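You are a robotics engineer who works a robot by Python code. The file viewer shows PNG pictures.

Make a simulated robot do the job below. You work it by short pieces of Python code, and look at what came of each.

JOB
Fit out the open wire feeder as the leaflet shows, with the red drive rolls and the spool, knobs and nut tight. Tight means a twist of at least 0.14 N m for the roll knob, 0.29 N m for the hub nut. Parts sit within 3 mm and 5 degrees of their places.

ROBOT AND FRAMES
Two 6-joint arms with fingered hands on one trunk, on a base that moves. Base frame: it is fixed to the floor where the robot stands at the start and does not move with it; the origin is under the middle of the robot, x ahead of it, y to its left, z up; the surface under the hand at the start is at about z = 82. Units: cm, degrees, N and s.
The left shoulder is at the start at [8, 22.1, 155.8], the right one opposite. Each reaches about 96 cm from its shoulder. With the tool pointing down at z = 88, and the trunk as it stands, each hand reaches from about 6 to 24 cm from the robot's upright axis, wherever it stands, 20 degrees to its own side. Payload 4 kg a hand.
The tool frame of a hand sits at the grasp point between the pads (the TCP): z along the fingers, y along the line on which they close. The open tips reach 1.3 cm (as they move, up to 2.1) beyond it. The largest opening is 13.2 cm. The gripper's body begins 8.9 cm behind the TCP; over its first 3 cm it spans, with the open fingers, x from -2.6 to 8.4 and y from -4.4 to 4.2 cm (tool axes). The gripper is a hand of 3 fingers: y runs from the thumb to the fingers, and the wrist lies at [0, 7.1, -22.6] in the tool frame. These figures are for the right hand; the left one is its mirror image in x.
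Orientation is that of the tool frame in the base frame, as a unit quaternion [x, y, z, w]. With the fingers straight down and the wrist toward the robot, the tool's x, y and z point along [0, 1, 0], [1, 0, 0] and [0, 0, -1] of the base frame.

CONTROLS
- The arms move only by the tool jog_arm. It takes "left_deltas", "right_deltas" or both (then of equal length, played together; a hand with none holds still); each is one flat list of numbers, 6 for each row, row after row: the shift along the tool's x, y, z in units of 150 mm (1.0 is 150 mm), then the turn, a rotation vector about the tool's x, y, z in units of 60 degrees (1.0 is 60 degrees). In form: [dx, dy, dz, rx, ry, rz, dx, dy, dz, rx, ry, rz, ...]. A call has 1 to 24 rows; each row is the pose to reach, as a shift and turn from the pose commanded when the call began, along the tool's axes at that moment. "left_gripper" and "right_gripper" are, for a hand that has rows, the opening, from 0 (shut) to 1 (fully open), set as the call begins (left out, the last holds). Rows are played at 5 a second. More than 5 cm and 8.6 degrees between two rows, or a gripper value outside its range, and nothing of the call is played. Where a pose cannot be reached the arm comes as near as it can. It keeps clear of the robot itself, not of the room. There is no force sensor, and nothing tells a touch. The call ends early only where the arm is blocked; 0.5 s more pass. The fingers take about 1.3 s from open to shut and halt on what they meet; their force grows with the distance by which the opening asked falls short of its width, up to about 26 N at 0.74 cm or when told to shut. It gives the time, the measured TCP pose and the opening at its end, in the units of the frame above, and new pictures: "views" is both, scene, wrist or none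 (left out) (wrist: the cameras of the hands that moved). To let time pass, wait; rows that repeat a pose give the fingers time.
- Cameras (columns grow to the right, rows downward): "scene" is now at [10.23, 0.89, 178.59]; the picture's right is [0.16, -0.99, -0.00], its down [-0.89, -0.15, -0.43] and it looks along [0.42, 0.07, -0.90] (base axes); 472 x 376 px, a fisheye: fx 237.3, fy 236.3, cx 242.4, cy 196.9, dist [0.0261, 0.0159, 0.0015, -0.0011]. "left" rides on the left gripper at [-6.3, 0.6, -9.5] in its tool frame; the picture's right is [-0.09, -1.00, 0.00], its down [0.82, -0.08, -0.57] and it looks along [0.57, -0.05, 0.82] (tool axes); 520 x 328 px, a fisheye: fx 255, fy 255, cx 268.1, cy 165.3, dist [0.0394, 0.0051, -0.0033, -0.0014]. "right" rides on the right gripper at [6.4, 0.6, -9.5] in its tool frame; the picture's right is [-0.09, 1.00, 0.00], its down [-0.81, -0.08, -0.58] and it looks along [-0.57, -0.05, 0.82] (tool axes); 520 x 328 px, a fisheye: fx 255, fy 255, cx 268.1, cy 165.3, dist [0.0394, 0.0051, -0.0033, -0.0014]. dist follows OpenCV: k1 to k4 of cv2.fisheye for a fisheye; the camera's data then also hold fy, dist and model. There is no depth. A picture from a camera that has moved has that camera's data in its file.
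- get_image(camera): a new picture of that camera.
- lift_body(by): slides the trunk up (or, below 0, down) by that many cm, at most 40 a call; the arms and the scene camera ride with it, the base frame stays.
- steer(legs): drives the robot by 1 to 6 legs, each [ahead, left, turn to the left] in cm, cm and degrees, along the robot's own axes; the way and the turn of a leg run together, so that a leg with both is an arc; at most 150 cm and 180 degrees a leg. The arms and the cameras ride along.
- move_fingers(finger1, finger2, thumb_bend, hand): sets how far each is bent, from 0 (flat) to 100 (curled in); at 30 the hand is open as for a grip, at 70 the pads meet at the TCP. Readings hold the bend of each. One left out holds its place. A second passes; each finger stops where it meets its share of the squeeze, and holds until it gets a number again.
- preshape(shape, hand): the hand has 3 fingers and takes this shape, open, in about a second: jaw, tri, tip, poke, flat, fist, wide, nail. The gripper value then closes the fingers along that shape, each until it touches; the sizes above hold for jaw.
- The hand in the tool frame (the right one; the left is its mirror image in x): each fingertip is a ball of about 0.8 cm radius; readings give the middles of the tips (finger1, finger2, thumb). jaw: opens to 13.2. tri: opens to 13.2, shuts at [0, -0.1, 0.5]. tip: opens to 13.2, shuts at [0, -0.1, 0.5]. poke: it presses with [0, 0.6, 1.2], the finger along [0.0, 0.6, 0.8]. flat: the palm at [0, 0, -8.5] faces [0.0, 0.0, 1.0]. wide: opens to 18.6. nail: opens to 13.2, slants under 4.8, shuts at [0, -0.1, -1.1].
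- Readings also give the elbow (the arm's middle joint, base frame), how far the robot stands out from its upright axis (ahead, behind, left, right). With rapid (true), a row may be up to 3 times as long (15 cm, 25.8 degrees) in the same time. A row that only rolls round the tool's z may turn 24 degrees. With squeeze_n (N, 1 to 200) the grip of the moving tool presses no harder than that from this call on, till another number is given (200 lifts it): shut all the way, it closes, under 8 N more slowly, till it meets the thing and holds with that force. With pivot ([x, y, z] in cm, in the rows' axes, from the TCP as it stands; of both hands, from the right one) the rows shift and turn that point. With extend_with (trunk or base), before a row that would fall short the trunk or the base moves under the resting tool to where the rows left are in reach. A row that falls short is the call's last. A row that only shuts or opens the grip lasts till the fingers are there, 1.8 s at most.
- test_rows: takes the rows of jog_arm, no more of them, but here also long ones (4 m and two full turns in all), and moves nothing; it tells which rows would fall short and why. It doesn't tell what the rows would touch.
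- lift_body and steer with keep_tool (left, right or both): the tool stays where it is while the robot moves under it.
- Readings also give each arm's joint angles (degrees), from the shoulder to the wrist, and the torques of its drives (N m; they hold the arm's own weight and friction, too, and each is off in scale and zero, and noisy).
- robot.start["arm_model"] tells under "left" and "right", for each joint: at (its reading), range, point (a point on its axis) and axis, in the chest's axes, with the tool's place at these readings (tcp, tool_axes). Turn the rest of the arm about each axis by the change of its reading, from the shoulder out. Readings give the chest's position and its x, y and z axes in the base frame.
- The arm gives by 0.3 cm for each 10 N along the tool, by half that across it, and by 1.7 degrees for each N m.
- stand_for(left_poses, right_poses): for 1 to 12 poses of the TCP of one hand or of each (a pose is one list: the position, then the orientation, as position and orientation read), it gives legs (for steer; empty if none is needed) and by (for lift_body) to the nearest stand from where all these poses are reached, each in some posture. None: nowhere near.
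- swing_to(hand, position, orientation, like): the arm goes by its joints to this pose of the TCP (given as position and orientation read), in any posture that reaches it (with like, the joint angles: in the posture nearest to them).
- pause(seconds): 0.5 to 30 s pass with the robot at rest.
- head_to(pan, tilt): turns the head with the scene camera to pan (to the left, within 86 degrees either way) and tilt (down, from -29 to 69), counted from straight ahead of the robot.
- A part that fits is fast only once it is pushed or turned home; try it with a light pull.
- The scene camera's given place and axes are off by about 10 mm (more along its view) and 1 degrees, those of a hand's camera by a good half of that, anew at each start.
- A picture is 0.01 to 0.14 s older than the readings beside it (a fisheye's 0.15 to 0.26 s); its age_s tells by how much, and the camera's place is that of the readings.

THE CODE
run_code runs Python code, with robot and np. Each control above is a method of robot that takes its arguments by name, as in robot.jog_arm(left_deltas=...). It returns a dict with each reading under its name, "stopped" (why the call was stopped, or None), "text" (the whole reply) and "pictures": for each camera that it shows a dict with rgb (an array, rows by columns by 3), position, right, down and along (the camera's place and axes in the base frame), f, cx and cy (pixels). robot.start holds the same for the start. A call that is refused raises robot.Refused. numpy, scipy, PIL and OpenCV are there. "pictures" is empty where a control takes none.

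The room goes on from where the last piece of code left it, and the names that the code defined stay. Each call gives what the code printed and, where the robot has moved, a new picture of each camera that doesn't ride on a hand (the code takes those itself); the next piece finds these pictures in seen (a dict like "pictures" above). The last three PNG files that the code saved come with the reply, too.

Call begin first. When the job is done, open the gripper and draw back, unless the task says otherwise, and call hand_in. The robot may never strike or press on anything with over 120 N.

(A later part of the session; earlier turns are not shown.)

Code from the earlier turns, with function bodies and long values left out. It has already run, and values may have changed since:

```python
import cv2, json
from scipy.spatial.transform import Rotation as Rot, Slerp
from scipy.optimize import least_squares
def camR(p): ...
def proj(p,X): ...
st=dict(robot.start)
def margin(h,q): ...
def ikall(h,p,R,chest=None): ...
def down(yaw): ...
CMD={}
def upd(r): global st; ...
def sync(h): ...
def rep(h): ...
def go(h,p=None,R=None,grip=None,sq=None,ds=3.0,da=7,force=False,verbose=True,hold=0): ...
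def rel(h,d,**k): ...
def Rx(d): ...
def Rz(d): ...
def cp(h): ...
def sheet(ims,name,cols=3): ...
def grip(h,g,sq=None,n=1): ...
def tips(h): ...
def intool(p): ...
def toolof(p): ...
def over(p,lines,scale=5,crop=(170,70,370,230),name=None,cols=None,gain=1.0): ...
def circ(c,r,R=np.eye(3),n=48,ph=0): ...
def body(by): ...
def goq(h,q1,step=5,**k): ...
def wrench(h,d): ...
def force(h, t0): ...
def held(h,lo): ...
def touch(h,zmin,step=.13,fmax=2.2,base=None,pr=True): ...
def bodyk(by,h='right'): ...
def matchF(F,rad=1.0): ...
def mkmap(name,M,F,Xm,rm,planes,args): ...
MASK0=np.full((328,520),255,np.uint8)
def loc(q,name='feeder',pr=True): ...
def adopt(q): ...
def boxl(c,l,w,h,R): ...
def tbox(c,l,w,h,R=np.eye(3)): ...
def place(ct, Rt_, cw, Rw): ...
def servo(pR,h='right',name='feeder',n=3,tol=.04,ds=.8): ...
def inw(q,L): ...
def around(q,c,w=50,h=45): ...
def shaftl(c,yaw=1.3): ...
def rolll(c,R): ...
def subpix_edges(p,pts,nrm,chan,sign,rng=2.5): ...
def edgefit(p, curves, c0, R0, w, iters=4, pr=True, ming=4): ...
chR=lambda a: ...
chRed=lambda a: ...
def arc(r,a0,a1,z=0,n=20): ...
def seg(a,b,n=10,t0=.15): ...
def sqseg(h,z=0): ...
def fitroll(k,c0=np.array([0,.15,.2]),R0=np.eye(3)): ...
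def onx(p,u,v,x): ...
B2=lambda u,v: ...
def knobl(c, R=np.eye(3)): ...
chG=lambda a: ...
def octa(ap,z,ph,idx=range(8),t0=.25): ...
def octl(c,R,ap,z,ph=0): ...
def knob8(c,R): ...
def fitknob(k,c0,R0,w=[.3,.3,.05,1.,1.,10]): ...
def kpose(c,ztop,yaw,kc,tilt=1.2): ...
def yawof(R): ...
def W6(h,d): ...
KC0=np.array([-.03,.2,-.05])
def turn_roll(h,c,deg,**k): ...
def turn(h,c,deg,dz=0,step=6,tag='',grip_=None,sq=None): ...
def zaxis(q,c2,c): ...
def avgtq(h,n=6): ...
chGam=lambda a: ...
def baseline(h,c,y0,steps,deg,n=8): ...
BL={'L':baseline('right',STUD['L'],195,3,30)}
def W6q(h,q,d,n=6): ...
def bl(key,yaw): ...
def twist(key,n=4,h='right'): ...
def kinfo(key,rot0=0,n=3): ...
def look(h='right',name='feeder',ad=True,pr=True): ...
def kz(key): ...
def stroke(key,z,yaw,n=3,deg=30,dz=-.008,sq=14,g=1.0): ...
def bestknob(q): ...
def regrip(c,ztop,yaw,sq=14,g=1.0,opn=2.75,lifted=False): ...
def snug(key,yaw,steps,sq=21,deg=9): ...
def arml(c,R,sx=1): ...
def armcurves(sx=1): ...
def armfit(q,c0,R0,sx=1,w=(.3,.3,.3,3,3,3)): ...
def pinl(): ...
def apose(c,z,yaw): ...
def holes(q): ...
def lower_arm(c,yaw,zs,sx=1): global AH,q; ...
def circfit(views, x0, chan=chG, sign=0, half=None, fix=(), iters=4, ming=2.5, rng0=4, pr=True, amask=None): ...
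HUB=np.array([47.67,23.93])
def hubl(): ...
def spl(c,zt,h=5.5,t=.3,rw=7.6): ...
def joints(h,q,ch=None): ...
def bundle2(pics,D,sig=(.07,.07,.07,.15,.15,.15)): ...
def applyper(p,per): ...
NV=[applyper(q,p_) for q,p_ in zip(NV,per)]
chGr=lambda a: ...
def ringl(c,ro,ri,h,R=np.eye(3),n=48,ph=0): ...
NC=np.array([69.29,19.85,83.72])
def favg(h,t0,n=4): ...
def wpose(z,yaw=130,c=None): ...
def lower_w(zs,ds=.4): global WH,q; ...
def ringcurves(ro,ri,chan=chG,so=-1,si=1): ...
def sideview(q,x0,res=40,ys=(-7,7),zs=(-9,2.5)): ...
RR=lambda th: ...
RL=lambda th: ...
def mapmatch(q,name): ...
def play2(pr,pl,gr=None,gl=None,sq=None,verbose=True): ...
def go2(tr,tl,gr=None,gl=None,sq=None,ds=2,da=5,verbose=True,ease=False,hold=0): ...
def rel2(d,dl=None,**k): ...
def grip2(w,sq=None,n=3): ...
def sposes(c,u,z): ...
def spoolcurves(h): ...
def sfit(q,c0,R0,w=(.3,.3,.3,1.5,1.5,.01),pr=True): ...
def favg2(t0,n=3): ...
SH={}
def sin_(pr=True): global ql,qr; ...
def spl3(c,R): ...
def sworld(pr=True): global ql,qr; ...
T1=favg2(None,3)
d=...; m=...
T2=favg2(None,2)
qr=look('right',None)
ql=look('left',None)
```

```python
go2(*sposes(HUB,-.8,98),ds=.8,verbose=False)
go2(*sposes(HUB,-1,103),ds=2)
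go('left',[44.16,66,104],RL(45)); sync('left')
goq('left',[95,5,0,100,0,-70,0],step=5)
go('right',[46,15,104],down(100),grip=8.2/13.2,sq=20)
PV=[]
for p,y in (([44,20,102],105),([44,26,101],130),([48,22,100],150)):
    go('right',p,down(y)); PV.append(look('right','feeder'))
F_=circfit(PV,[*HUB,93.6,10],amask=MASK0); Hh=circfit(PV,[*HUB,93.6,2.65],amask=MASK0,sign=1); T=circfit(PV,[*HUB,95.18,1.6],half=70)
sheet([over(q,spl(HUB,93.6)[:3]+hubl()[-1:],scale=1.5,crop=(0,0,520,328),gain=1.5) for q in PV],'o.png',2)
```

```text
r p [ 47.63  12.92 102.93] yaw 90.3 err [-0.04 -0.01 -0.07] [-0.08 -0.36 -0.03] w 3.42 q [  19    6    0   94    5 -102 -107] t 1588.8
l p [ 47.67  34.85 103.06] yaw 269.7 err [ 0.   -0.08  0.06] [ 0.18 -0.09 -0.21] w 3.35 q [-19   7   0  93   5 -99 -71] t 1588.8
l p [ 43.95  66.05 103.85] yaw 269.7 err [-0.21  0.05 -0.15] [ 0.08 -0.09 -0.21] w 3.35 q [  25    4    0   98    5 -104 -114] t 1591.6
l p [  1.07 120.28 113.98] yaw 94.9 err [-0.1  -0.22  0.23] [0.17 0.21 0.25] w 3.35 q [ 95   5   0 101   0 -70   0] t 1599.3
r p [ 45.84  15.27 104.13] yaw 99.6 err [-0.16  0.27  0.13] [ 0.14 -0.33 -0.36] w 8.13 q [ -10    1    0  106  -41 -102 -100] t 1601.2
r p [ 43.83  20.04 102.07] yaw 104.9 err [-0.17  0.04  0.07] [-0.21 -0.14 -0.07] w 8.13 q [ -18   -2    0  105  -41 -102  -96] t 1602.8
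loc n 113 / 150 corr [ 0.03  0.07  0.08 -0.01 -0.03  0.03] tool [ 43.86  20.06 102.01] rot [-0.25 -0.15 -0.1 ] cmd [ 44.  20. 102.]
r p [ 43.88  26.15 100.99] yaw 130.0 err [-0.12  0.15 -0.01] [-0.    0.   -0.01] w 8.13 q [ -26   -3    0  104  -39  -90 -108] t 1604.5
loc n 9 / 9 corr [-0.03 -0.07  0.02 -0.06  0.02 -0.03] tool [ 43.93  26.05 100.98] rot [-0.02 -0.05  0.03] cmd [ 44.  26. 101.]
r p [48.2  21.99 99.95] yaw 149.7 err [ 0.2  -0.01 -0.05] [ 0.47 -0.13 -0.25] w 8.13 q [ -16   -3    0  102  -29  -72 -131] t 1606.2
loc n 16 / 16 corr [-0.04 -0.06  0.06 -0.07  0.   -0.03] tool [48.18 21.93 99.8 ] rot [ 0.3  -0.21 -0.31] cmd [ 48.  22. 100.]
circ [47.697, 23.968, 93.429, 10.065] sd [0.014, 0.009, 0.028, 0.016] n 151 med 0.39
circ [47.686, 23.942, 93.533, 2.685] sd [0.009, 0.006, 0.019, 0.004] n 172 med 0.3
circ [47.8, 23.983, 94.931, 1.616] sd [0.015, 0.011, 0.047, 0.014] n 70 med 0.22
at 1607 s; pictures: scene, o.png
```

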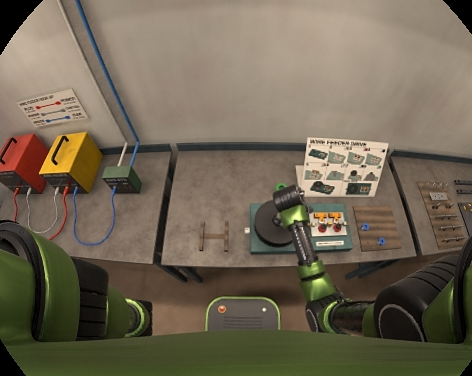

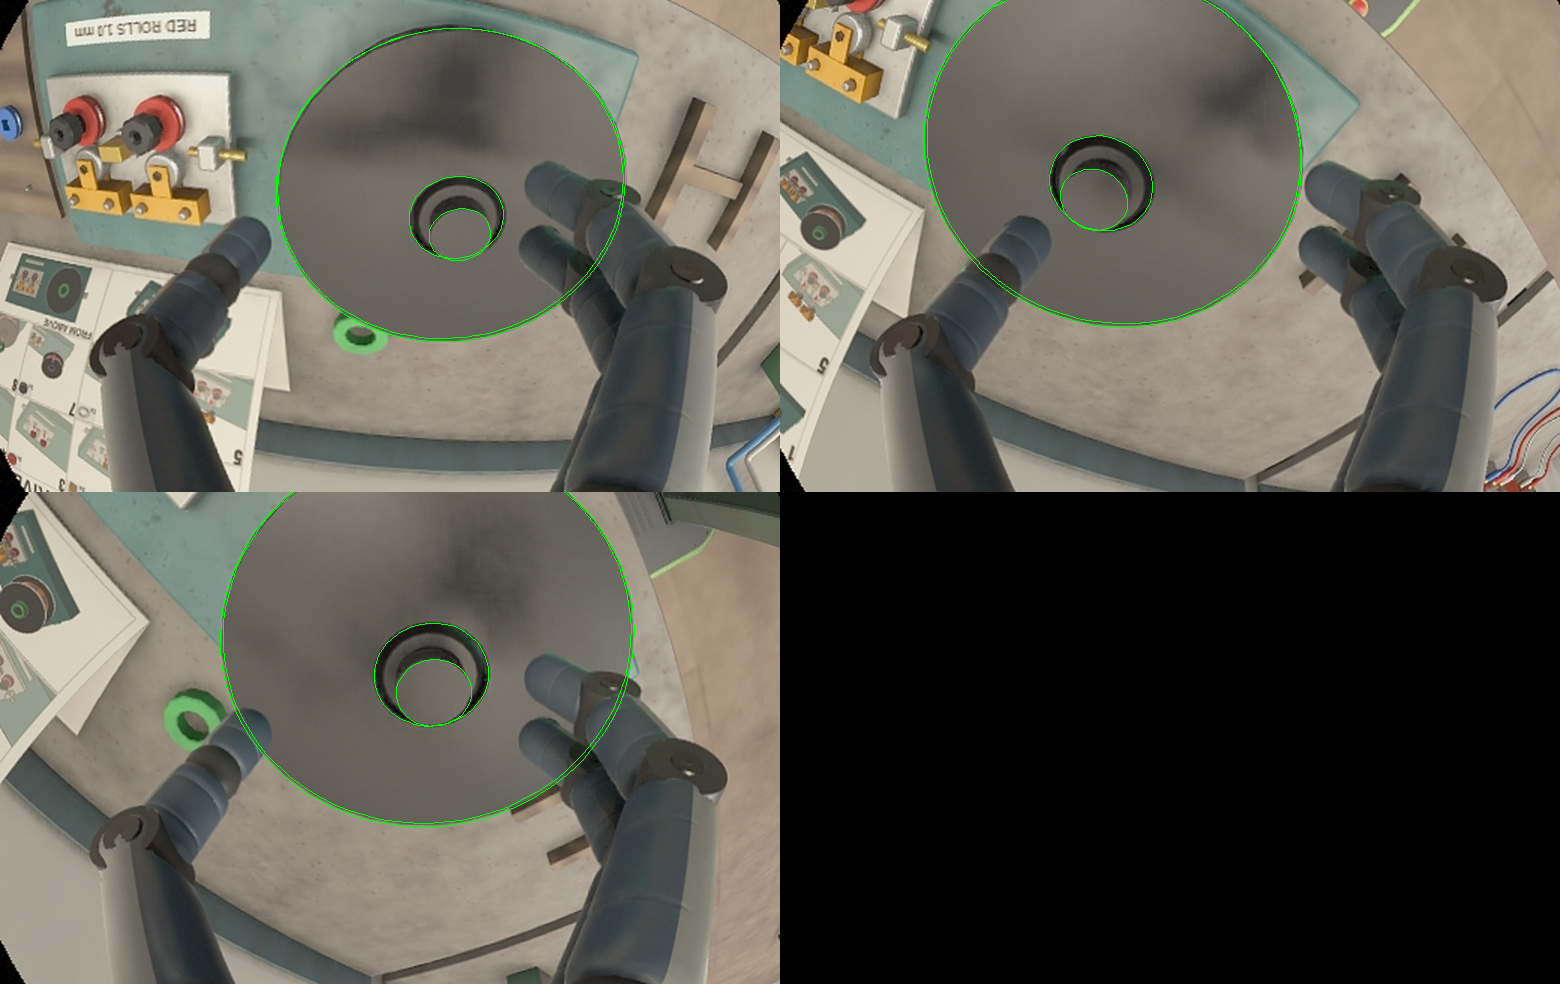

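```python
print(KC0)
for y in range(80,200,15):
    o=[o for o in ikall('right',np.array([*HUB,95.3]),down(y)) if abs(o[4])<90]
    print(y,[(np.round(a).astype(int).tolist(),round(margin('right',a))) for a in o])
```

```text
[-0.03  0.2  -0.05]
80 [([-20, 11, 0, 78, -36, -108, -66], 7)]
95 [([-21, 8, 0, 82, -39, -100, -78], 15)]
110 [([-21, 5, 0, 85, -40, -91, -89], 24)]
125 [([-21, 2, 0, 89, -39, -82, -102], 33)]
140 [([-20, 0, 0, 92, -36, -72, -115], 43)]
155 [([-18, -3, 0, 94, -29, -63, -130], 42), ([-18, 75, 0, -70, 48, 36, 174], -72)]
170 [([-15, -4, 0, 96, -19, -56, -149], 23)]
185 [([-13, -5, 0, 96, -6, -52, -170], 2)]
at 1607 s; pictures: none, as the robot has not moved
```

```python
go('right',[64,21,100],down(130))
bodyk(-15); rep('right')
go('right',[NC[0],NC[1],87],down(130),grip=7.4/13.2,sq=10,ds=2)
q=look('right','table')
def poly(r,ph,z=0,n=12,m=5):
    V=circ([0,0,z],r,n=n,ph=ph); return [seg(V[i],V[i+1],m,.2) for i in range(n)]
def nutcurves(ro=3.09,ri=1.66):
    return [(L,chGr,-1) for L in poly(ro,0)]+[(L,chGr,1) for L in poly(ri,0)]
def nutphase(q,c,R=np.eye(3),ro=3.0):
    a=np.radians(np.arange(0,360,2.)); U=np.c_[np.cos(a),np.sin(a),0*a]@R.T; rs=np.arange(ro-.4,ro+.45,.02)
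    im=chGr(q['rgb'].astype(np.float32)).astype(np.float32); out=[]
    for u in U:
        uv=proj(q,c+rs[:,None]*u).astype(np.float32); v=cv2.remap(im,uv[None,:,0],uv[None,:,1],cv2.INTER_CUBIC)[0]; g=-np.gradient(v); g=np.maximum(g-.4*g.max(),0); out.append((rs*g).sum()/max(g.sum(),1e-6))
    out=np.array(out); o=out-np.convolve(np.r_[out[-7:],out,out[:7]],np.ones(15)/15,'valid'); o=np.clip(o,-.08,.08)
    z=(o*np.exp(12j*a)).mean()*2; return (np.degrees(np.angle(z))/12)%30,abs(z),np.median(out)
for v in NV[:4]+[q]: print(nutphase(v,NC))
ph=nutphase(q,NC)[0]
over(q,ringl(NC,3.09,1.66,-1.6,n=12,ph=ph),scale=6,crop=around(q,NC,80,70),name='o.png')
```

```text
r p [ 63.87  21.18 100.14] yaw 130.2 err [-0.13  0.18  0.14] [0.07 0.15 0.24] w 8.13 q [ -12   24    0   67  -36  -74 -114] t 1608.4
r p [ 63.85  21.1  100.16] yaw 130.2 err [0. 0. 0.] [0. 0. 0.] w 8.13 q [ -12   27    0   88  -34  -93 -127] t 1611.2
r p [69.22 19.81 87.11] yaw 130.2 err [-0.07 -0.04  0.11] [0.03 0.25 0.24] w 7.32 q [  -9   34    0   54  -36  -70 -114] t 1613.2
loc n 17 / 21 corr [ 0.06 -0.06  0.08 -0.04 -0.11  0.27] tool [69.24 19.84 87.01] rot [-0.02  0.11  0.19] cmd [69.29 19.85 87.  ]
(np.float64(22.928449830675554), np.float64(0.03870350649432152), np.float64(3.0275965794455857))
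(np.float64(22.282211142989638), np.float64(0.04542348767504423), np.float64(3.0152417460877636))
(np.float64(22.407050655189966), np.float64(0.04449996828339018), np.float64(3.0119998887343518))
(np.float64(22.472059989684972), np.float64(0.050327769114879885), np.float64(3.017083126604346))
(np.float64(22.391363507008567), np.float64(0.04666297031932371), np.float64(3.0256681523881634))
at 1614 s; pictures: scene, o.png
```

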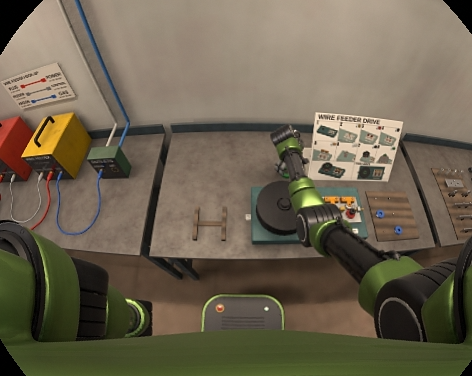

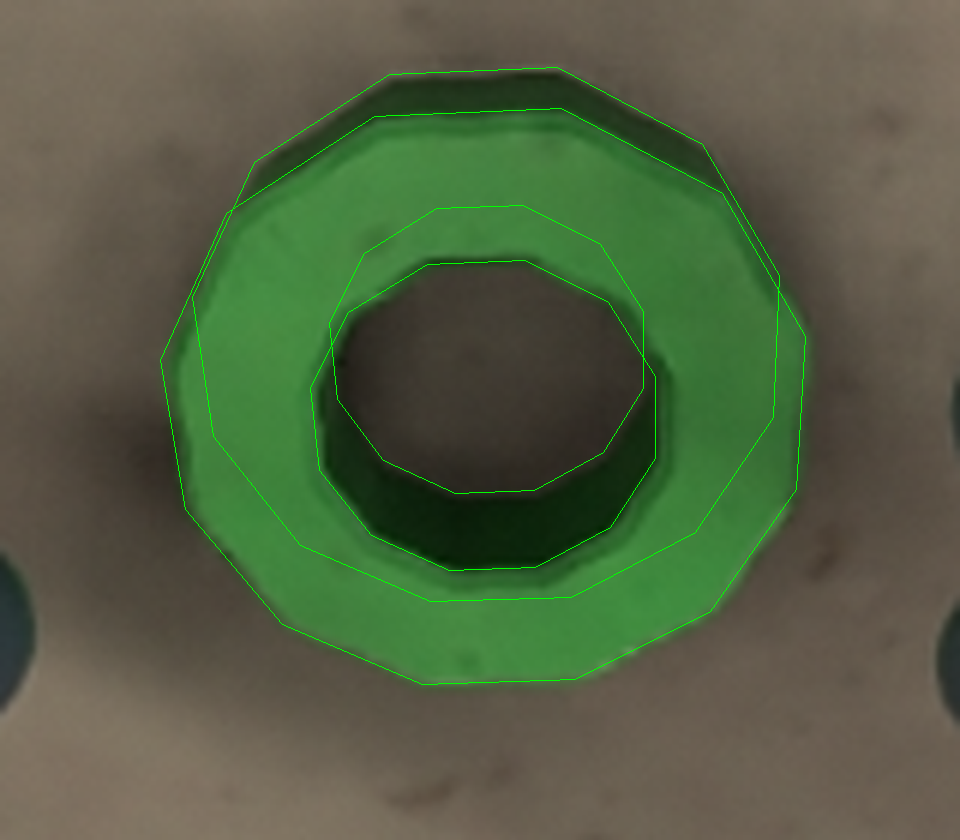

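```python
Rn=down(127.4)@Rx(-.7)
go('right',[NC[0],NC[1],84.6],Rn,ds=1,verbose=False); q=look('right','table')
q=servo(([NC[0],NC[1],83.68],Rn),name='table',n=2,tol=.06)
grip('right',6.4/13.2,sq=10); grip('right',5.1/13.2,sq=10,n=4); tips('right')
rel('right',[0,0,1],ds=.3); q=look('right','table'); tips('right')
def nutfit(q,c0,R0,w=(.3,.3,.3,3,3,10),pr=True): return edgefit(intool(q),nutcurves(),np.array(c0,float),R0,list(w),pr=pr,ming=3)
NH=nutfit(q,[0,.05,0],Rz(15))
upd(robot.pause(seconds=2)); q=look('right','table'); NH=nutfit(q,*NH)
def nutl(c,R): return ringl(c,3.09,1.66,1.6,R,n=12)
over(intool(q),nutl(*NH),scale=5,crop=(160,60,380,250),name='o.png')
```

```text
loc n 24 / 27 corr [ 0.17  0.1  -0.03 -0.   -0.04 -0.02] tool [69.29 19.85 84.47] rot [-0.01  0.   -0.17] cmd [69.29 19.85 84.6 ]
loc n 22 / 27 corr [ 0.11 -0.03  0.05 -0.   -0.02 -0.03] tool [69.25 19.83 83.73] rot [ 0.02 -0.04 -0.19] cmd [69.29 19.85 83.68]
w 5.5 jaw [53.0, 53.0, 53.0] [[1.12, 3.65, 0.47], [-1.26, 3.62, 0.47], [-0.04, -3.53, 0.29]]
r p [69.12 19.87 84.71] yaw 127.2 err [-0.13  0.04 -0.02] [-0.    0.05 -0.02] w 5.51 q [  -9   36    0   47  -37  -67 -108] t 1619.9
loc n 21 / 22 corr [ 0.13 -0.08  0.01 -0.04 -0.04 -0.04] tool [69.32 19.88 84.7 ] rot [-0.07  0.07  0.01] cmd [69.25 19.83 84.73]
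w 5.51 jaw [53.0, 53.0, 53.0] [[1.12, 3.65, 0.47], [-1.26, 3.62, 0.47], [-0.04, -3.53, 0.29]]
edgefit c [-0.078, 0.187, 0.028] rot [ 0.97 -0.29 14.14] n 120 med 0.22
loc n 23 / 24 corr [ 0.13 -0.08  0.01 -0.04 -0.04 -0.02] tool [69.32 19.88 84.7 ] rot [-0.01 -0.01  0.02] cmd [69.32 19.88 84.7 ]
edgefit c [-0.089, 0.19, 0.045] rot [ 0.95 -0.41 14.87] n 120 med 0.23
at 1623 s; pictures: scene, o.png
```

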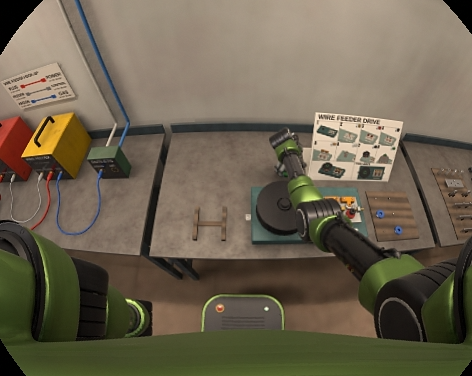

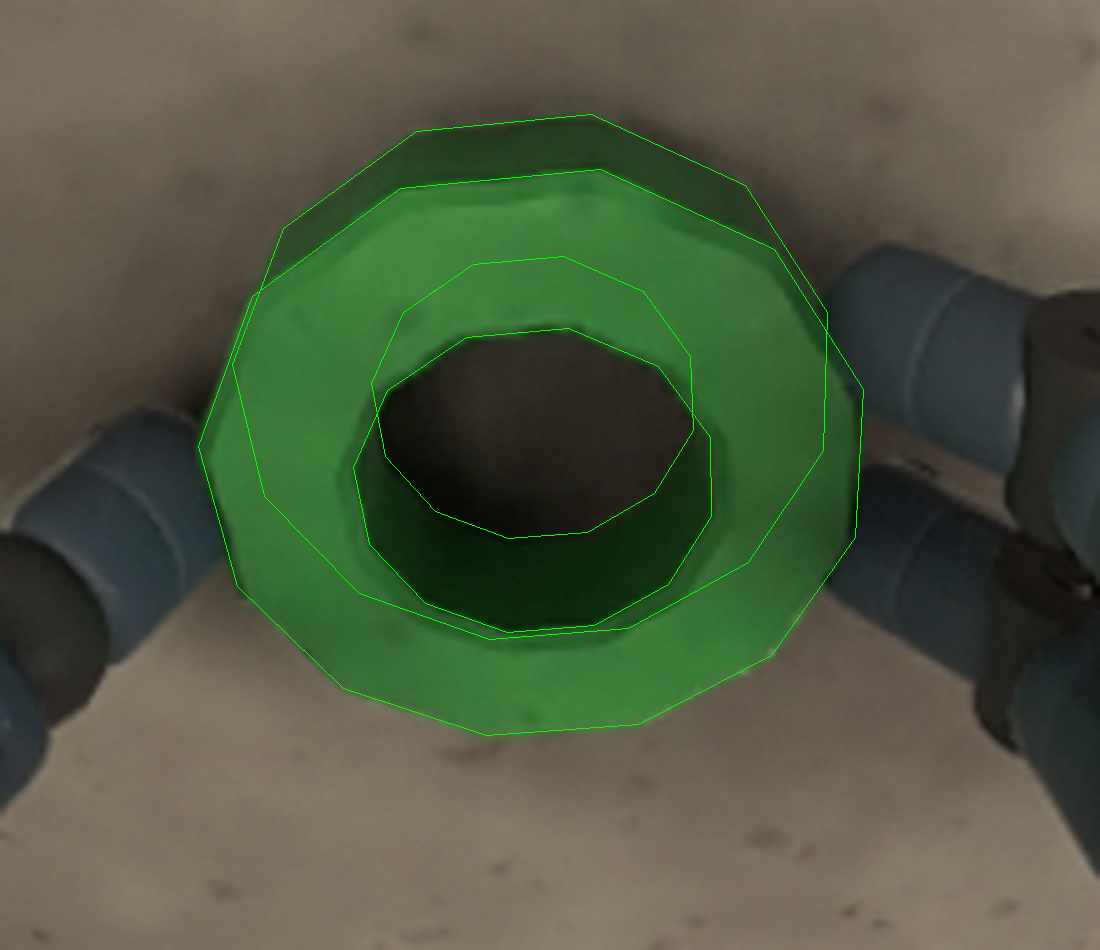

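```python
rel('right',[0,0,1.5],ds=.6,verbose=False); held('right',5.3)
body(14.8); rep('right'); held('right',5.3)
go('right',[HUB[0],HUB[1],99],down(150)@Rx(-1),ds=1.3,da=3); held('right',5.3)
def npose(z,yaw,c=None,N=None):
    c=HUB if c is None else c; N=NH if N is None else N
    rv=Rot.from_matrix(N[1]).as_rotvec(); ax=N[1][:,2]
    Rt=Rot.align_vectors([ax],[[0,0,1]])[0].as_matrix()
    return place(N[0],Rt,[c[0],c[1],z],down(yaw))
go('right',*npose(98,170),ds=1,da=3)
q=look('right','feeder'); NH=nutfit(q,*NH)
over(q,inw(q,nutl(*NH))+hubl()[-1:]+spl(HUB,93.57)[:3],scale=3,crop=(0,0,520,328),name='o.png',gain=1.4)
```

```text
r p [ 69.35  19.98 100.93] yaw 127.2 err [0. 0. 0.] [0. 0. 0.] w 5.51 q [  -9   36    0   51  -37  -70 -110] t 1626.1
r p [47.49 23.69 98.99] yaw 150.0 err [-0.18 -0.24 -0.01] [-0.35  0.02  0.  ] w 5.49 q [ -18   -3    0  101  -30  -73 -129] t 1630.2
r p [47.81 23.68 98.12] yaw 170.2 err [-0.03 -0.13  0.08] [-0.23 -0.27  0.19] w 5.49 q [ -15   -4    0  102  -18  -62 -151] t 1631.9
few 2
edgefit c [-0.086, 0.143, 0.048] rot [ 0.62  0.   14.31] n 120 med 0.25
at 1632 s; pictures: scene, o.png
```

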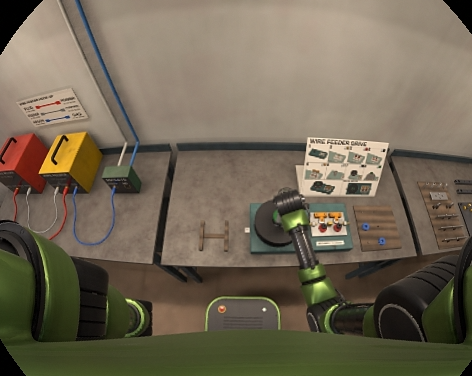

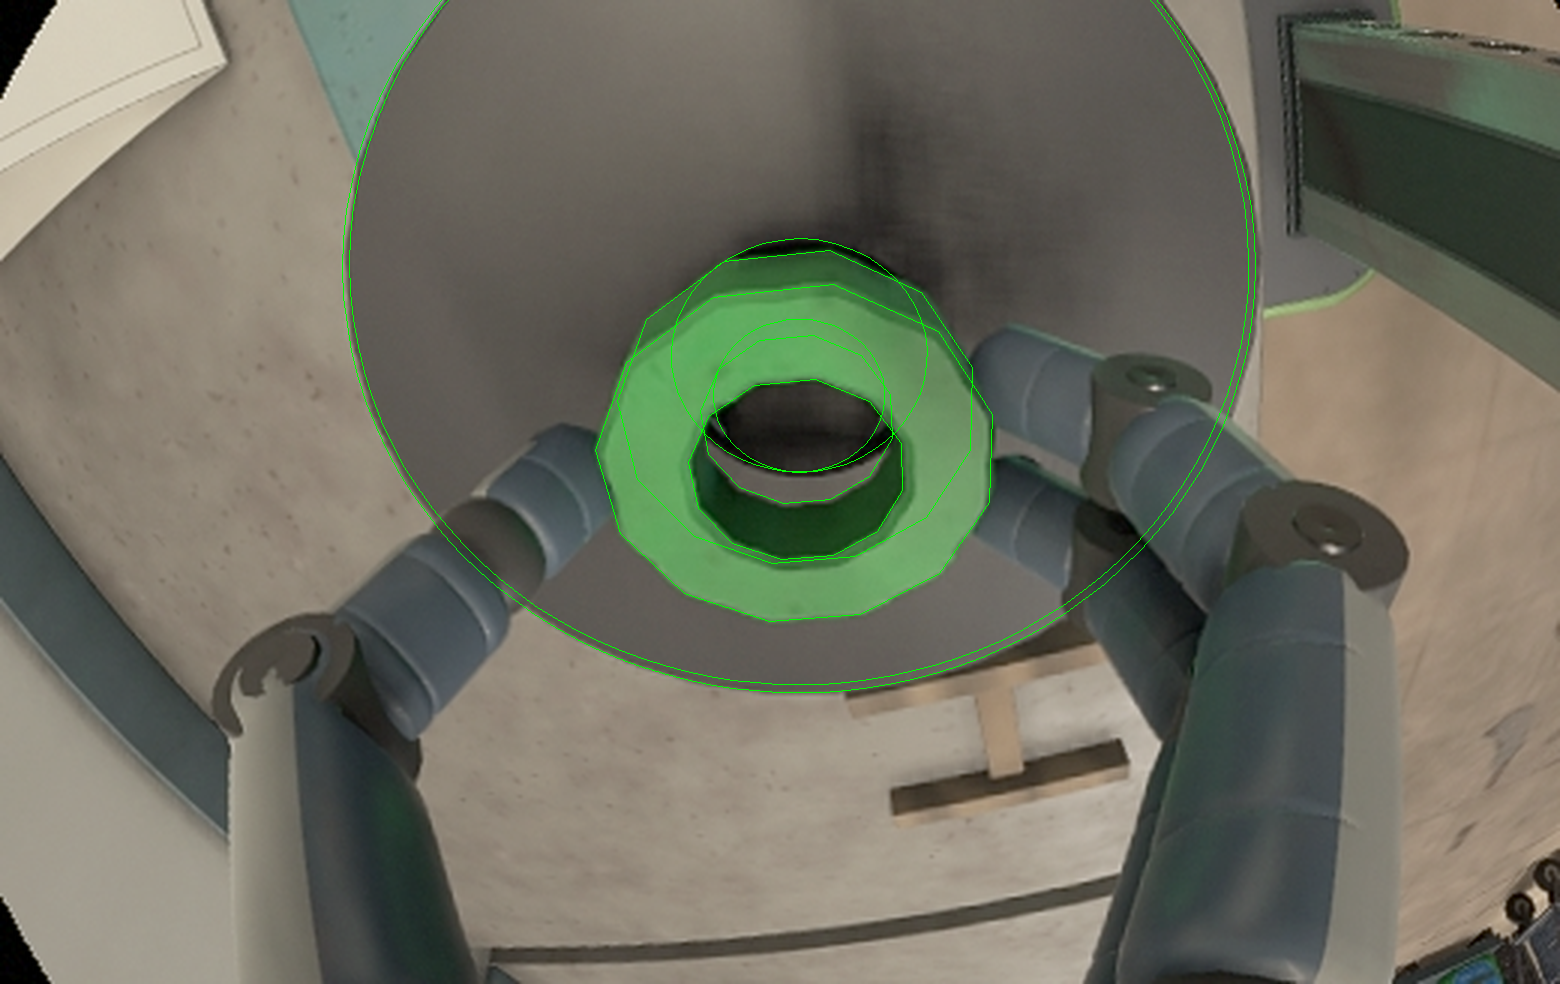

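```python
CS=np.array([47.697,23.968,93.43]); RS=10.065
def lookS(ad=True,pr=True):
    q=cp('right'); a=np.radians(np.arange(0,360,3.)); U=np.c_[np.cos(a),np.sin(a),0*a]; P=CS+RS*U
    def mk(x):
        R=Rot.from_rotvec(np.radians(x[3:])).as_matrix()@camR(q); o=dict(q); o.update(position=q['position']+x[:3],right=R[:,0],down=R[:,1],along=R[:,2]); return o
    Xs,us=mapmatch(q,'feeder'); x=np.zeros(6)
    for it in range(3):
        o=mk(x); uv=proj(o,P); n=proj(o,CS+RS*1.01*U)-uv; t=np.roll(uv,-1,0)-np.roll(uv,1,0); t/=np.linalg.norm(t,axis=1)[:,None]; nn=np.c_[t[:,1],-t[:,0]]; nn*=np.sign((nn*n).sum(1))[:,None]
        ins=(uv[:,1]>6)&(uv[:,1]<322)&(uv[:,0]>6)&(uv[:,0]<514)&~((uv[:,1]>135)&(uv[:,0]<215))&~((uv[:,1]>105)&(uv[:,0]>320))
        e=subpix_edges(o,uv[ins],nn[ins],chGam,0,4 if it==0 else 2.2); ok=e[:,1]>2.5
        Pp=P[ins][ok]; Tt=(uv[ins]+e[:,:1]*nn[ins])[ok]; Nn=nn[ins][ok]
        def f(x):
            o=mk(x); r=((proj(o,Pp)-Tt)*Nn).sum(1); out=[np.sign(r)*np.sqrt(np.log1p((r/.5)**2))*.6,x/[.1,.1,.1,.12,.12,.12]]
            if len(Xs):
                e=proj(o,Xs)-us; n_=np.linalg.norm(e,axis=1)+1e-9; out.append((e*(np.sqrt(np.log1p((n_/.5)**2))/n_)[:,None]).ravel())
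            return np.concatenate(out)
        x=least_squares(f,x).x
    o=mk(x); o['t'],o['Rt']=toolof(o)
    if pr: print('lookS n',len(Pp),len(Xs),'corr',x,'tool',o['t'],'read',o['tool'][0],'cmd',CMD['right'][0])
    if ad: adopt(o)
    return o
def ninfo(q,pr=True,w=(.3,.3,.3,3,3,10)):
    global NH
    NH=nutfit(q,*NH,pr=False,w=w); c=q['Rt']@NH[0]+q['t']; Rw=q['Rt']@NH[1]
    ph=np.degrees(np.arctan2(Rw[1,0],Rw[0,0]))%30; pin=np.degrees(np.arctan2(NH[1][1,0],NH[1][0,0]))
    if pr: print('nut off',c[:2]-HUB,'top %.2f'%c[2],'tilt',np.round(np.degrees(-Rw[:2,2]),1),'phase %.1f'%ph,'inhand',NH[0],'%.1f'%pin,'yaw %.1f'%yawof(q['Rt']),'w',st['right_gripper_width'])
    return c,ph
q=lookS(); ninfo(q)
for k in range(3):
    go('right',*npose(97.1,170),ds=.5,verbose=False); q=lookS(); c,_=ninfo(q)
    if np.linalg.norm(c[:2]-HUB)<.04: break
over(q,inw(q,nutl(*NH))+hubl()[-1:]+spl(HUB,93.57)[:3],scale=3,crop=(0,0,520,328),name='o.png',gain=1.4)
```

```text
lookS n 47 2 corr [ 0.08 -0.04 -0.07 -0.01 -0.01 -0.08] tool [47.84 23.54 98.13] read [47.81 23.68 98.12] cmd [47.78 23.63 98.17]
nut off [ 0.04 -0.28] top 98.08 tilt [-0.1  0.5] phase 5.7 inhand [-0.09  0.15  0.05] 14.3 yaw 170.0 w 5.49
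lookS n 44 1 corr [ 0.08 -0.14 -0.17 -0.09 -0.01 -0.06] tool [47.74 23.83 97.12] read [47.62 23.87 97.18] cmd [47.8  23.82 97.14]
nut off [-0.06  0.01] top 97.07 tilt [ 0.8 -0.1] phase 5.3 inhand [-0.09  0.14  0.05] 14.6 yaw 169.9 w 5.49
lookS n 45 1 corr [ 0.08  0.01  0.02  0.04 -0.02 -0.05] tool [47.76 23.82 97.14] read [47.67 24.06 97.25] cmd [47.8  23.82 97.15]
nut off [-0.04  0.  ] top 97.09 tilt [-0.1 -0. ] phase 6.3 inhand [-0.09  0.14  0.05] 14.2 yaw 170.5 w 5.49
lookS n 45 1 corr [ 0.11 -0.03 -0.13 -0.02 -0.03 -0.05] tool [47.82 23.83 97.15] read [47.67 24.06 97.3 ] cmd [47.8  23.82 97.15]
nut off [0.02 0.01] top 97.10 tilt [-0.3  0.1] phase 5.3 inhand [-0.09  0.14  0.05] 14.7 yaw 170.0 w 5.49
at 1636 s; pictures: scene, o.png
```

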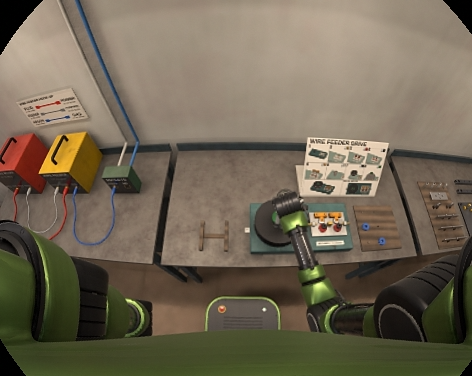

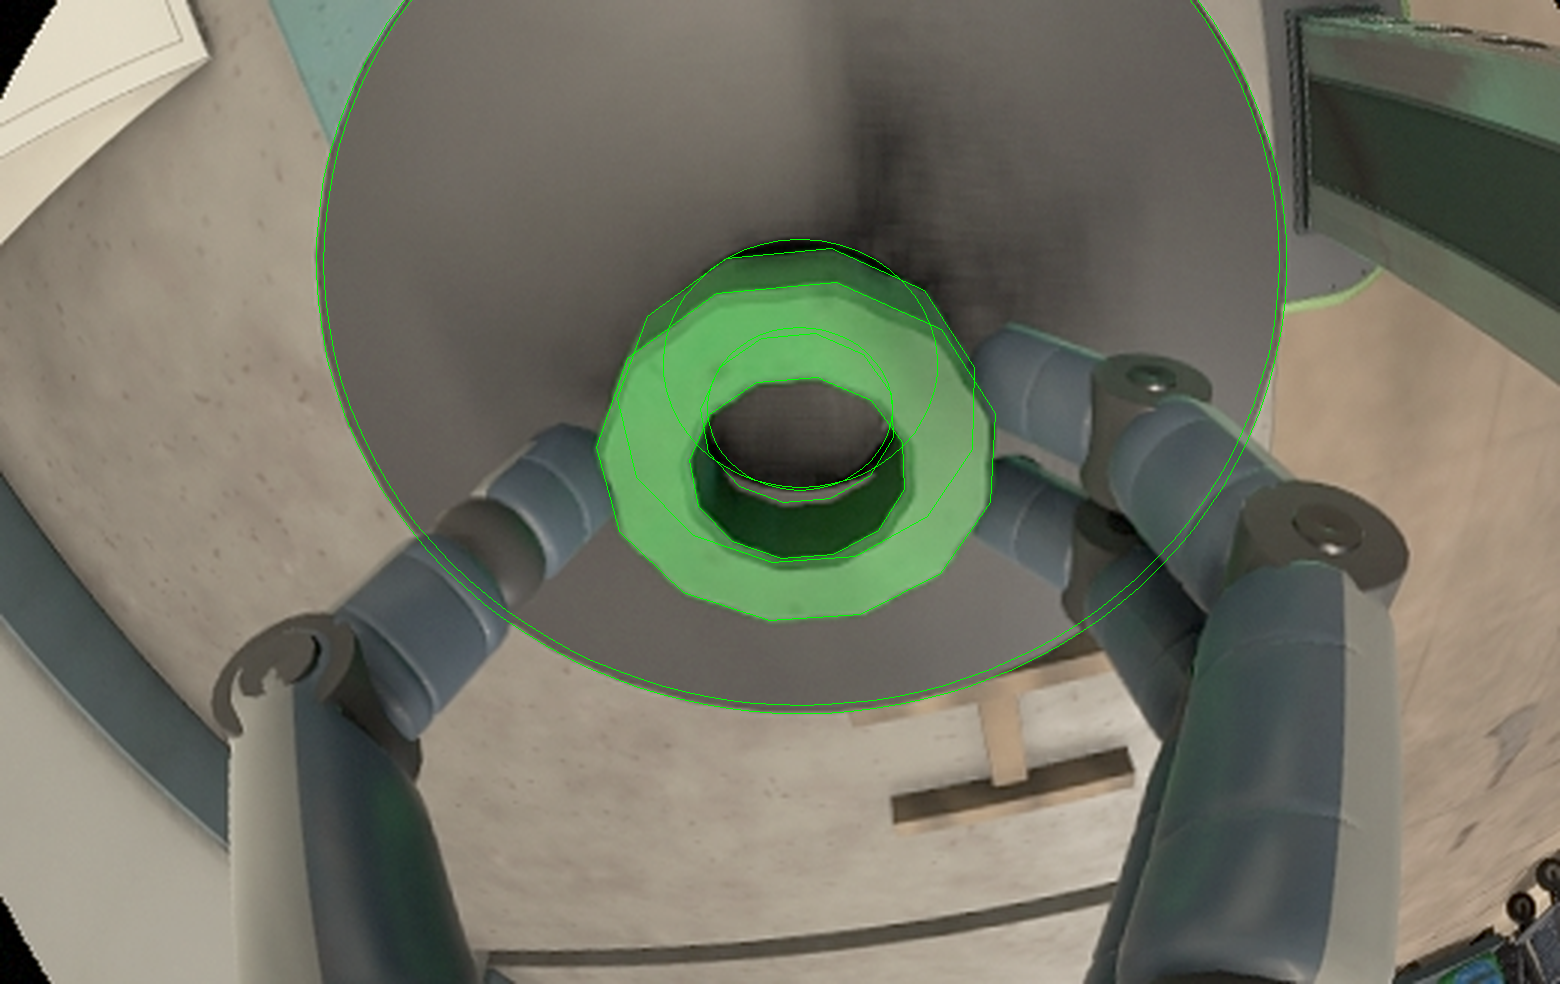

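```python
t0=avgtq('right',4).mean(0); N0=NH
for z in (96.85,96.7,96.55,96.4,96.25,96.1,95.95,95.8,95.65,95.5):
    go('right',*npose(z,170,N=N0),ds=.3,verbose=False); f_=favg('right',t0,2); q=lookS(ad=False,pr=False); c,_=ninfo(q); print('   z',z,'F',np.round(f_,1))
    if f_[2]>2.2: print('CONTACT'); break
    if f_[2]<1: adopt(q)
over(q,inw(q,nutl(*NH))[:2]+hubl()[-1:],scale=6,crop=(180,60,360,220),name='o.png',gain=1.6)
```

```text
nut off [ 0.01 -0.07] top 96.85 tilt [-0.2  0.1] phase 5.4 inhand [-0.09  0.14  0.05] 14.5 yaw 169.9 w 5.49
   z 96.85 F [ 0.1 -0.  -0.2]
nut off [-0.02  0.02] top 96.75 tilt [ 0.4 -0.2] phase 5.8 inhand [-0.08  0.15  0.04] 14.2 yaw 170.0 w 5.49
   z 96.7 F [ 0.2 -0.   0.7]
nut off [0.06 0.04] top 96.59 tilt [-0.1  0.3] phase 5.8 inhand [-0.08  0.14  0.05] 14.2 yaw 170.0 w 5.49
   z 96.55 F [ 0.4  0.1 -0.3]
nut off [ 0.05 -0.02] top 96.36 tilt [-0.3 -0.6] phase 5.8 inhand [-0.07  0.1   0.05] 14.1 yaw 170.0 w 5.49
   z 96.4 F [ 1.2 -0.4  1.4]
nut off [ 0.09 -0.  ] top 96.21 tilt [-0.2 -0.3] phase 5.8 inhand [-0.08  0.06  0.03] 14.2 yaw 170.0 w 5.5
   z 96.25 F [ 4.  -0.  -1.3]
nut off [ 0.1 -0. ] top 96.19 tilt [-0.2 -0.5] phase 6.0 inhand [-0.09  0.07  0.02] 13.9 yaw 169.9 w 5.5
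   z 96.1 F [ 2.4 -0.5  1.4]
nut off [ 0.09 -0.02] top 96.21 tilt [ 0.1 -0.2] phase 6.0 inhand [-0.07  0.09 -0.03] 13.9 yaw 169.9 w 5.5
   z 95.95 F [ 2.  -0.8  2.9]
CONTACT
at 1653 s; pictures: scene, o.png
```

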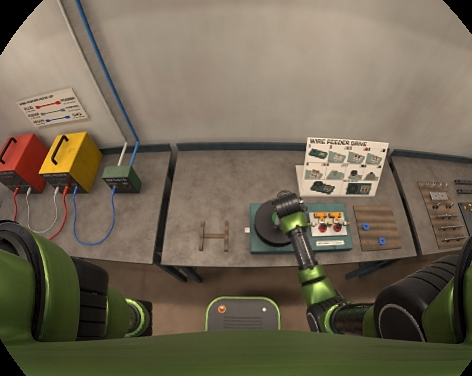

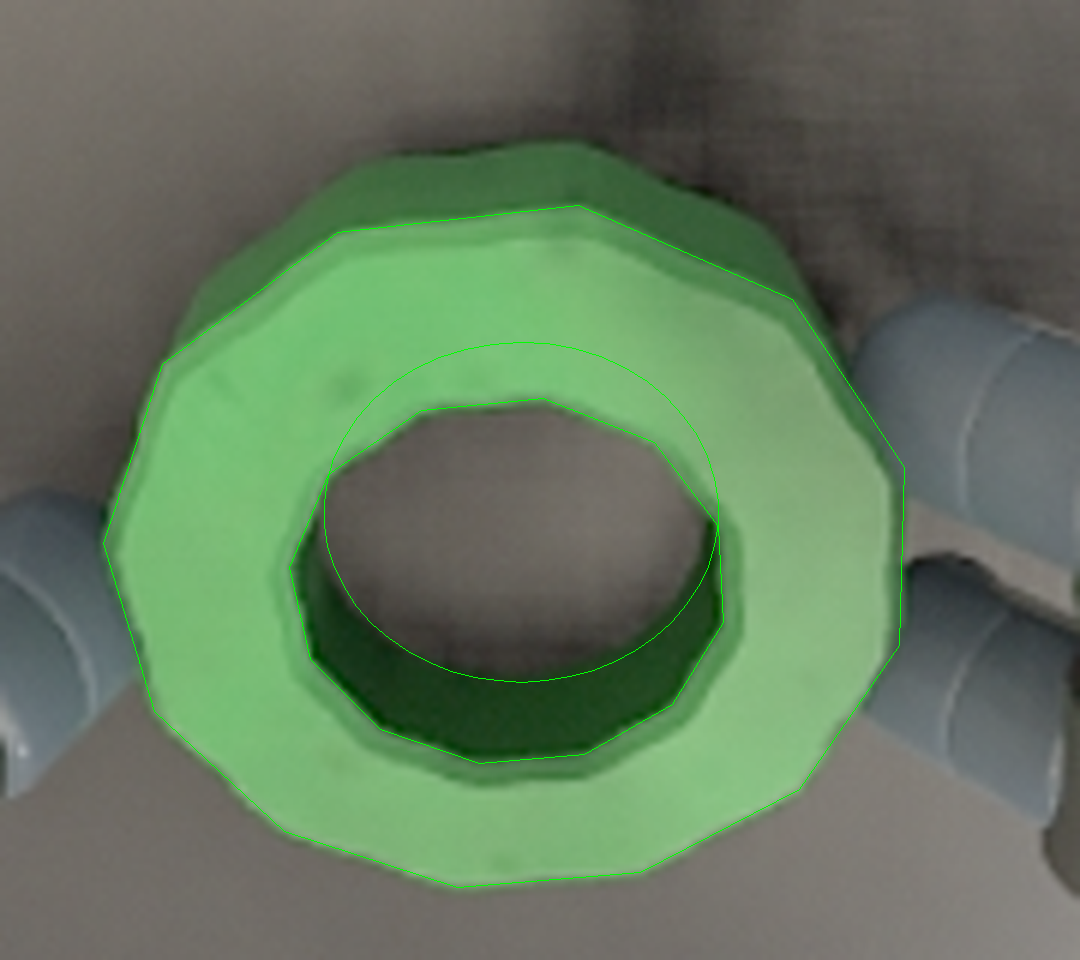

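```python
HN=HUB+[.09,-.01]
rel('right',[.09,-.02,0],verbose=False); print(favg('right',t0,2))
def cax(): return (CMD['right'][0]+CMD['right'][1]@NH[0])[:2]
c_=cax()
for k in range(3):
    turn('right',c_,-29,dz=-.025); q=lookS(ad=False,pr=False)
    c,ph=ninfo(q); print('   cmd',CMD['right'][0],'tool',q['t'])
over(q,inw(q,nutl(*NH))[:2]+hubl()[-1:],scale=3,crop=(0,0,520,328),name='o.png',gain=1.4)
```

```text
[1.58 1.3  2.76]
nut off [0.07 0.01] top 96.18 tilt [-0.1 -0.4] phase 7.4 inhand [-0.1   0.13 -0.02] 13.5 yaw 140.9 w 5.5
   cmd [47.84 23.77 95.98] tool [47.78 23.78 96.16]
nut off [0.07 0.06] top 96.11 tilt [-0.9 -0.4] phase 8.8 inhand [-0.13  0.12  0.02] 13.3 yaw 112.1 w 5.5
   cmd [47.78 23.77 95.95] tool [47.67 23.83 96.13]
nut off [0.04 0.09] top 96.14 tilt [-0.5  0.3] phase 9.6 inhand [-0.08  0.09 -0.03] 13.5 yaw 83.1 w 5.51
   cmd [47.73 23.8  95.93] tool [47.61 23.94 96.11]
at 1660 s; pictures: scene, o.png
```

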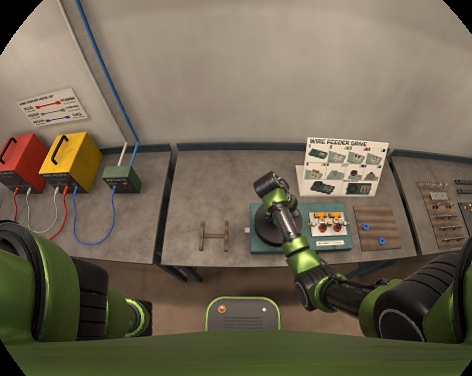

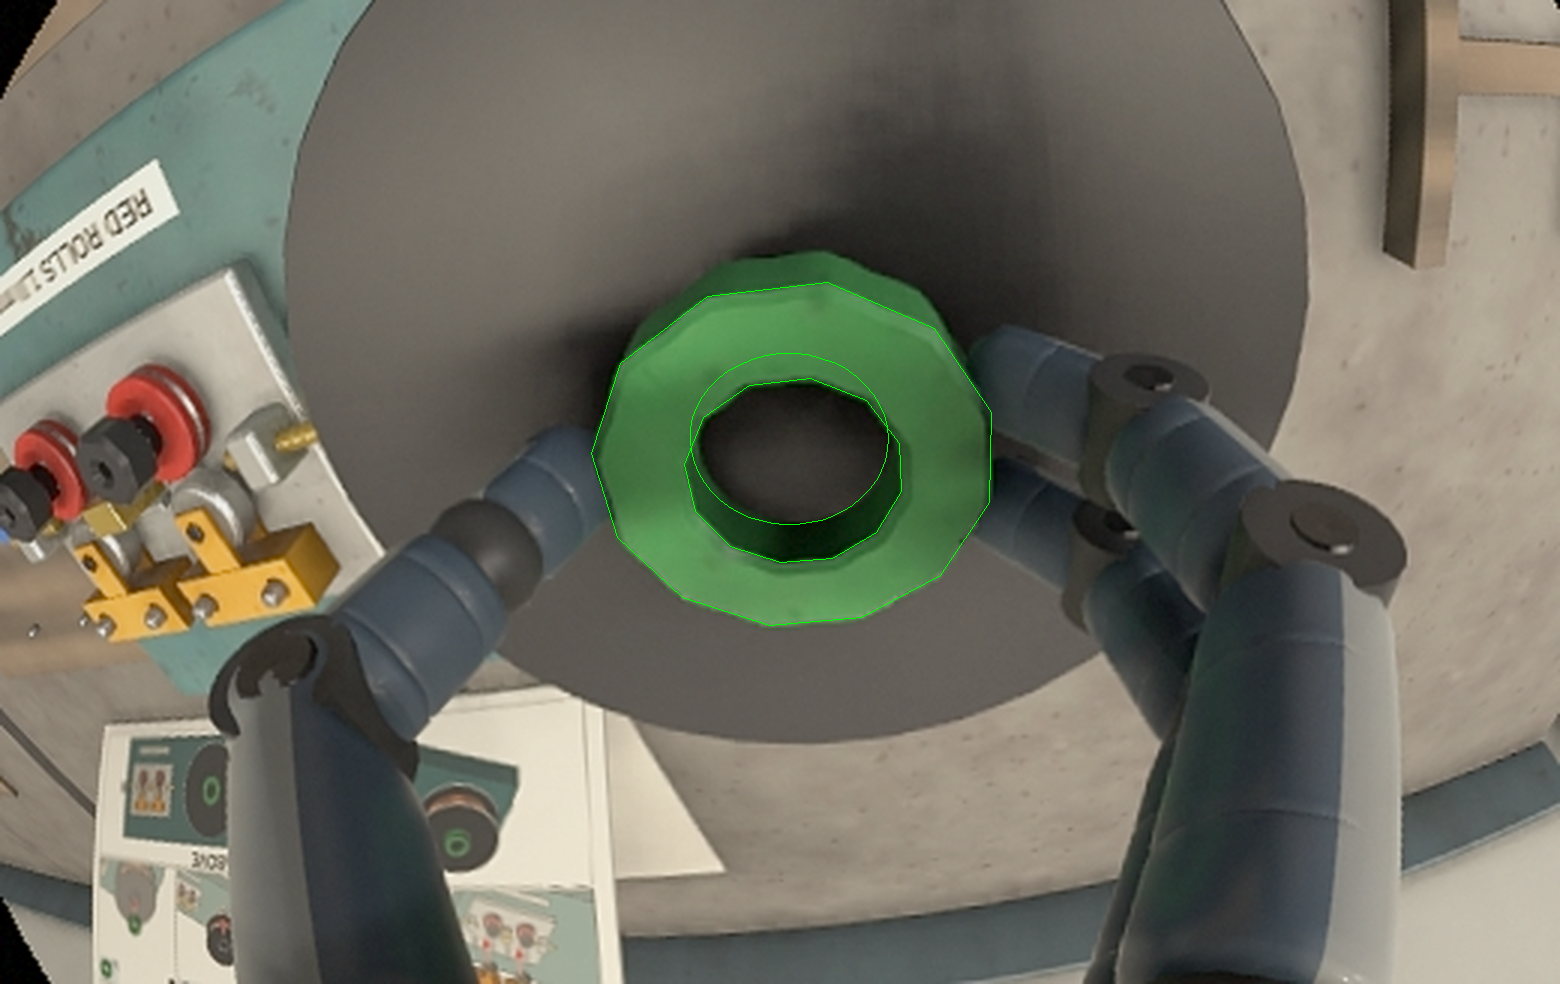

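```python
grip('right',7.1/13.2,sq=12,n=3)
HN=HUB+[.07,.04]; NC0=np.array([-.07,.15,0.])
def kp(z,yaw): R=down(yaw)@Rx(-.7); return np.array([*HN,z])-R@NC0,R
q=lookS(); go('right',*kp(95.4,yawof(CMD['right'][1])),verbose=False)
BL['N']=baseline('right',HN,175,6,15,n=6)
print(np.round(np.array(list(BL['N'].values())),2))
turn('right',HN,174.6-yawof(CMD['right'][1]),step=8); q=lookS()
go('right',*kp(96.1,174.6),verbose=False); q=lookS()
NH=(np.array([-.07,.15,0.]),Rz(15)); ninfo(q)
over(q,inw(q,nutl(*NH))[:2]+hubl()[-1:],scale=3,crop=(0,0,520,328),name='o.png',gain=1.4)
```

```text
lookS n 42 88 corr [ 0.05  0.01 -0.07 -0.19  0.13 -0.02] tool [47.71 24.   95.97] read [47.75 23.95 95.97] cmd [47.73 23.8  95.93]
[[-0.17  4.66  6.15 -0.22  0.43 -0.  ]
 [-0.08  4.89  5.94 -0.38  0.24  0.01]
 [ 0.01  5.22  6.04 -0.52  0.09 -0.01]
 [ 0.04  5.66  5.98 -0.63  0.    0.02]
 [-0.27  6.09  5.74 -0.63 -0.2   0.06]
 [ 0.14  6.98  5.53 -0.6  -0.32  0.  ]
 [-0.07  7.03  5.9  -0.52 -0.44 -0.03]]
lookS n 42 0 corr [ 0.06 -0.12 -0.04 -0.09 -0.02 -0.01] tool [47.9  23.61 95.38] read [47.79 23.74 95.41] cmd [47.88 23.89 95.4 ]
lookS n 42 0 corr [ 0.13 -0.05 -0.16 -0.07 -0.05 -0.02] tool [47.84 23.94 96.13] read [47.8  23.97 96.21] cmd [47.88 23.89 96.1 ]
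nut off [ 0.08 -0.  ] top 96.16 tilt [-0.3  0.1] phase 9.9 inhand [ 0.02  0.09 -0.03] 14.5 yaw 174.4 w 7.02
at 1698 s; pictures: scene, o.png
```

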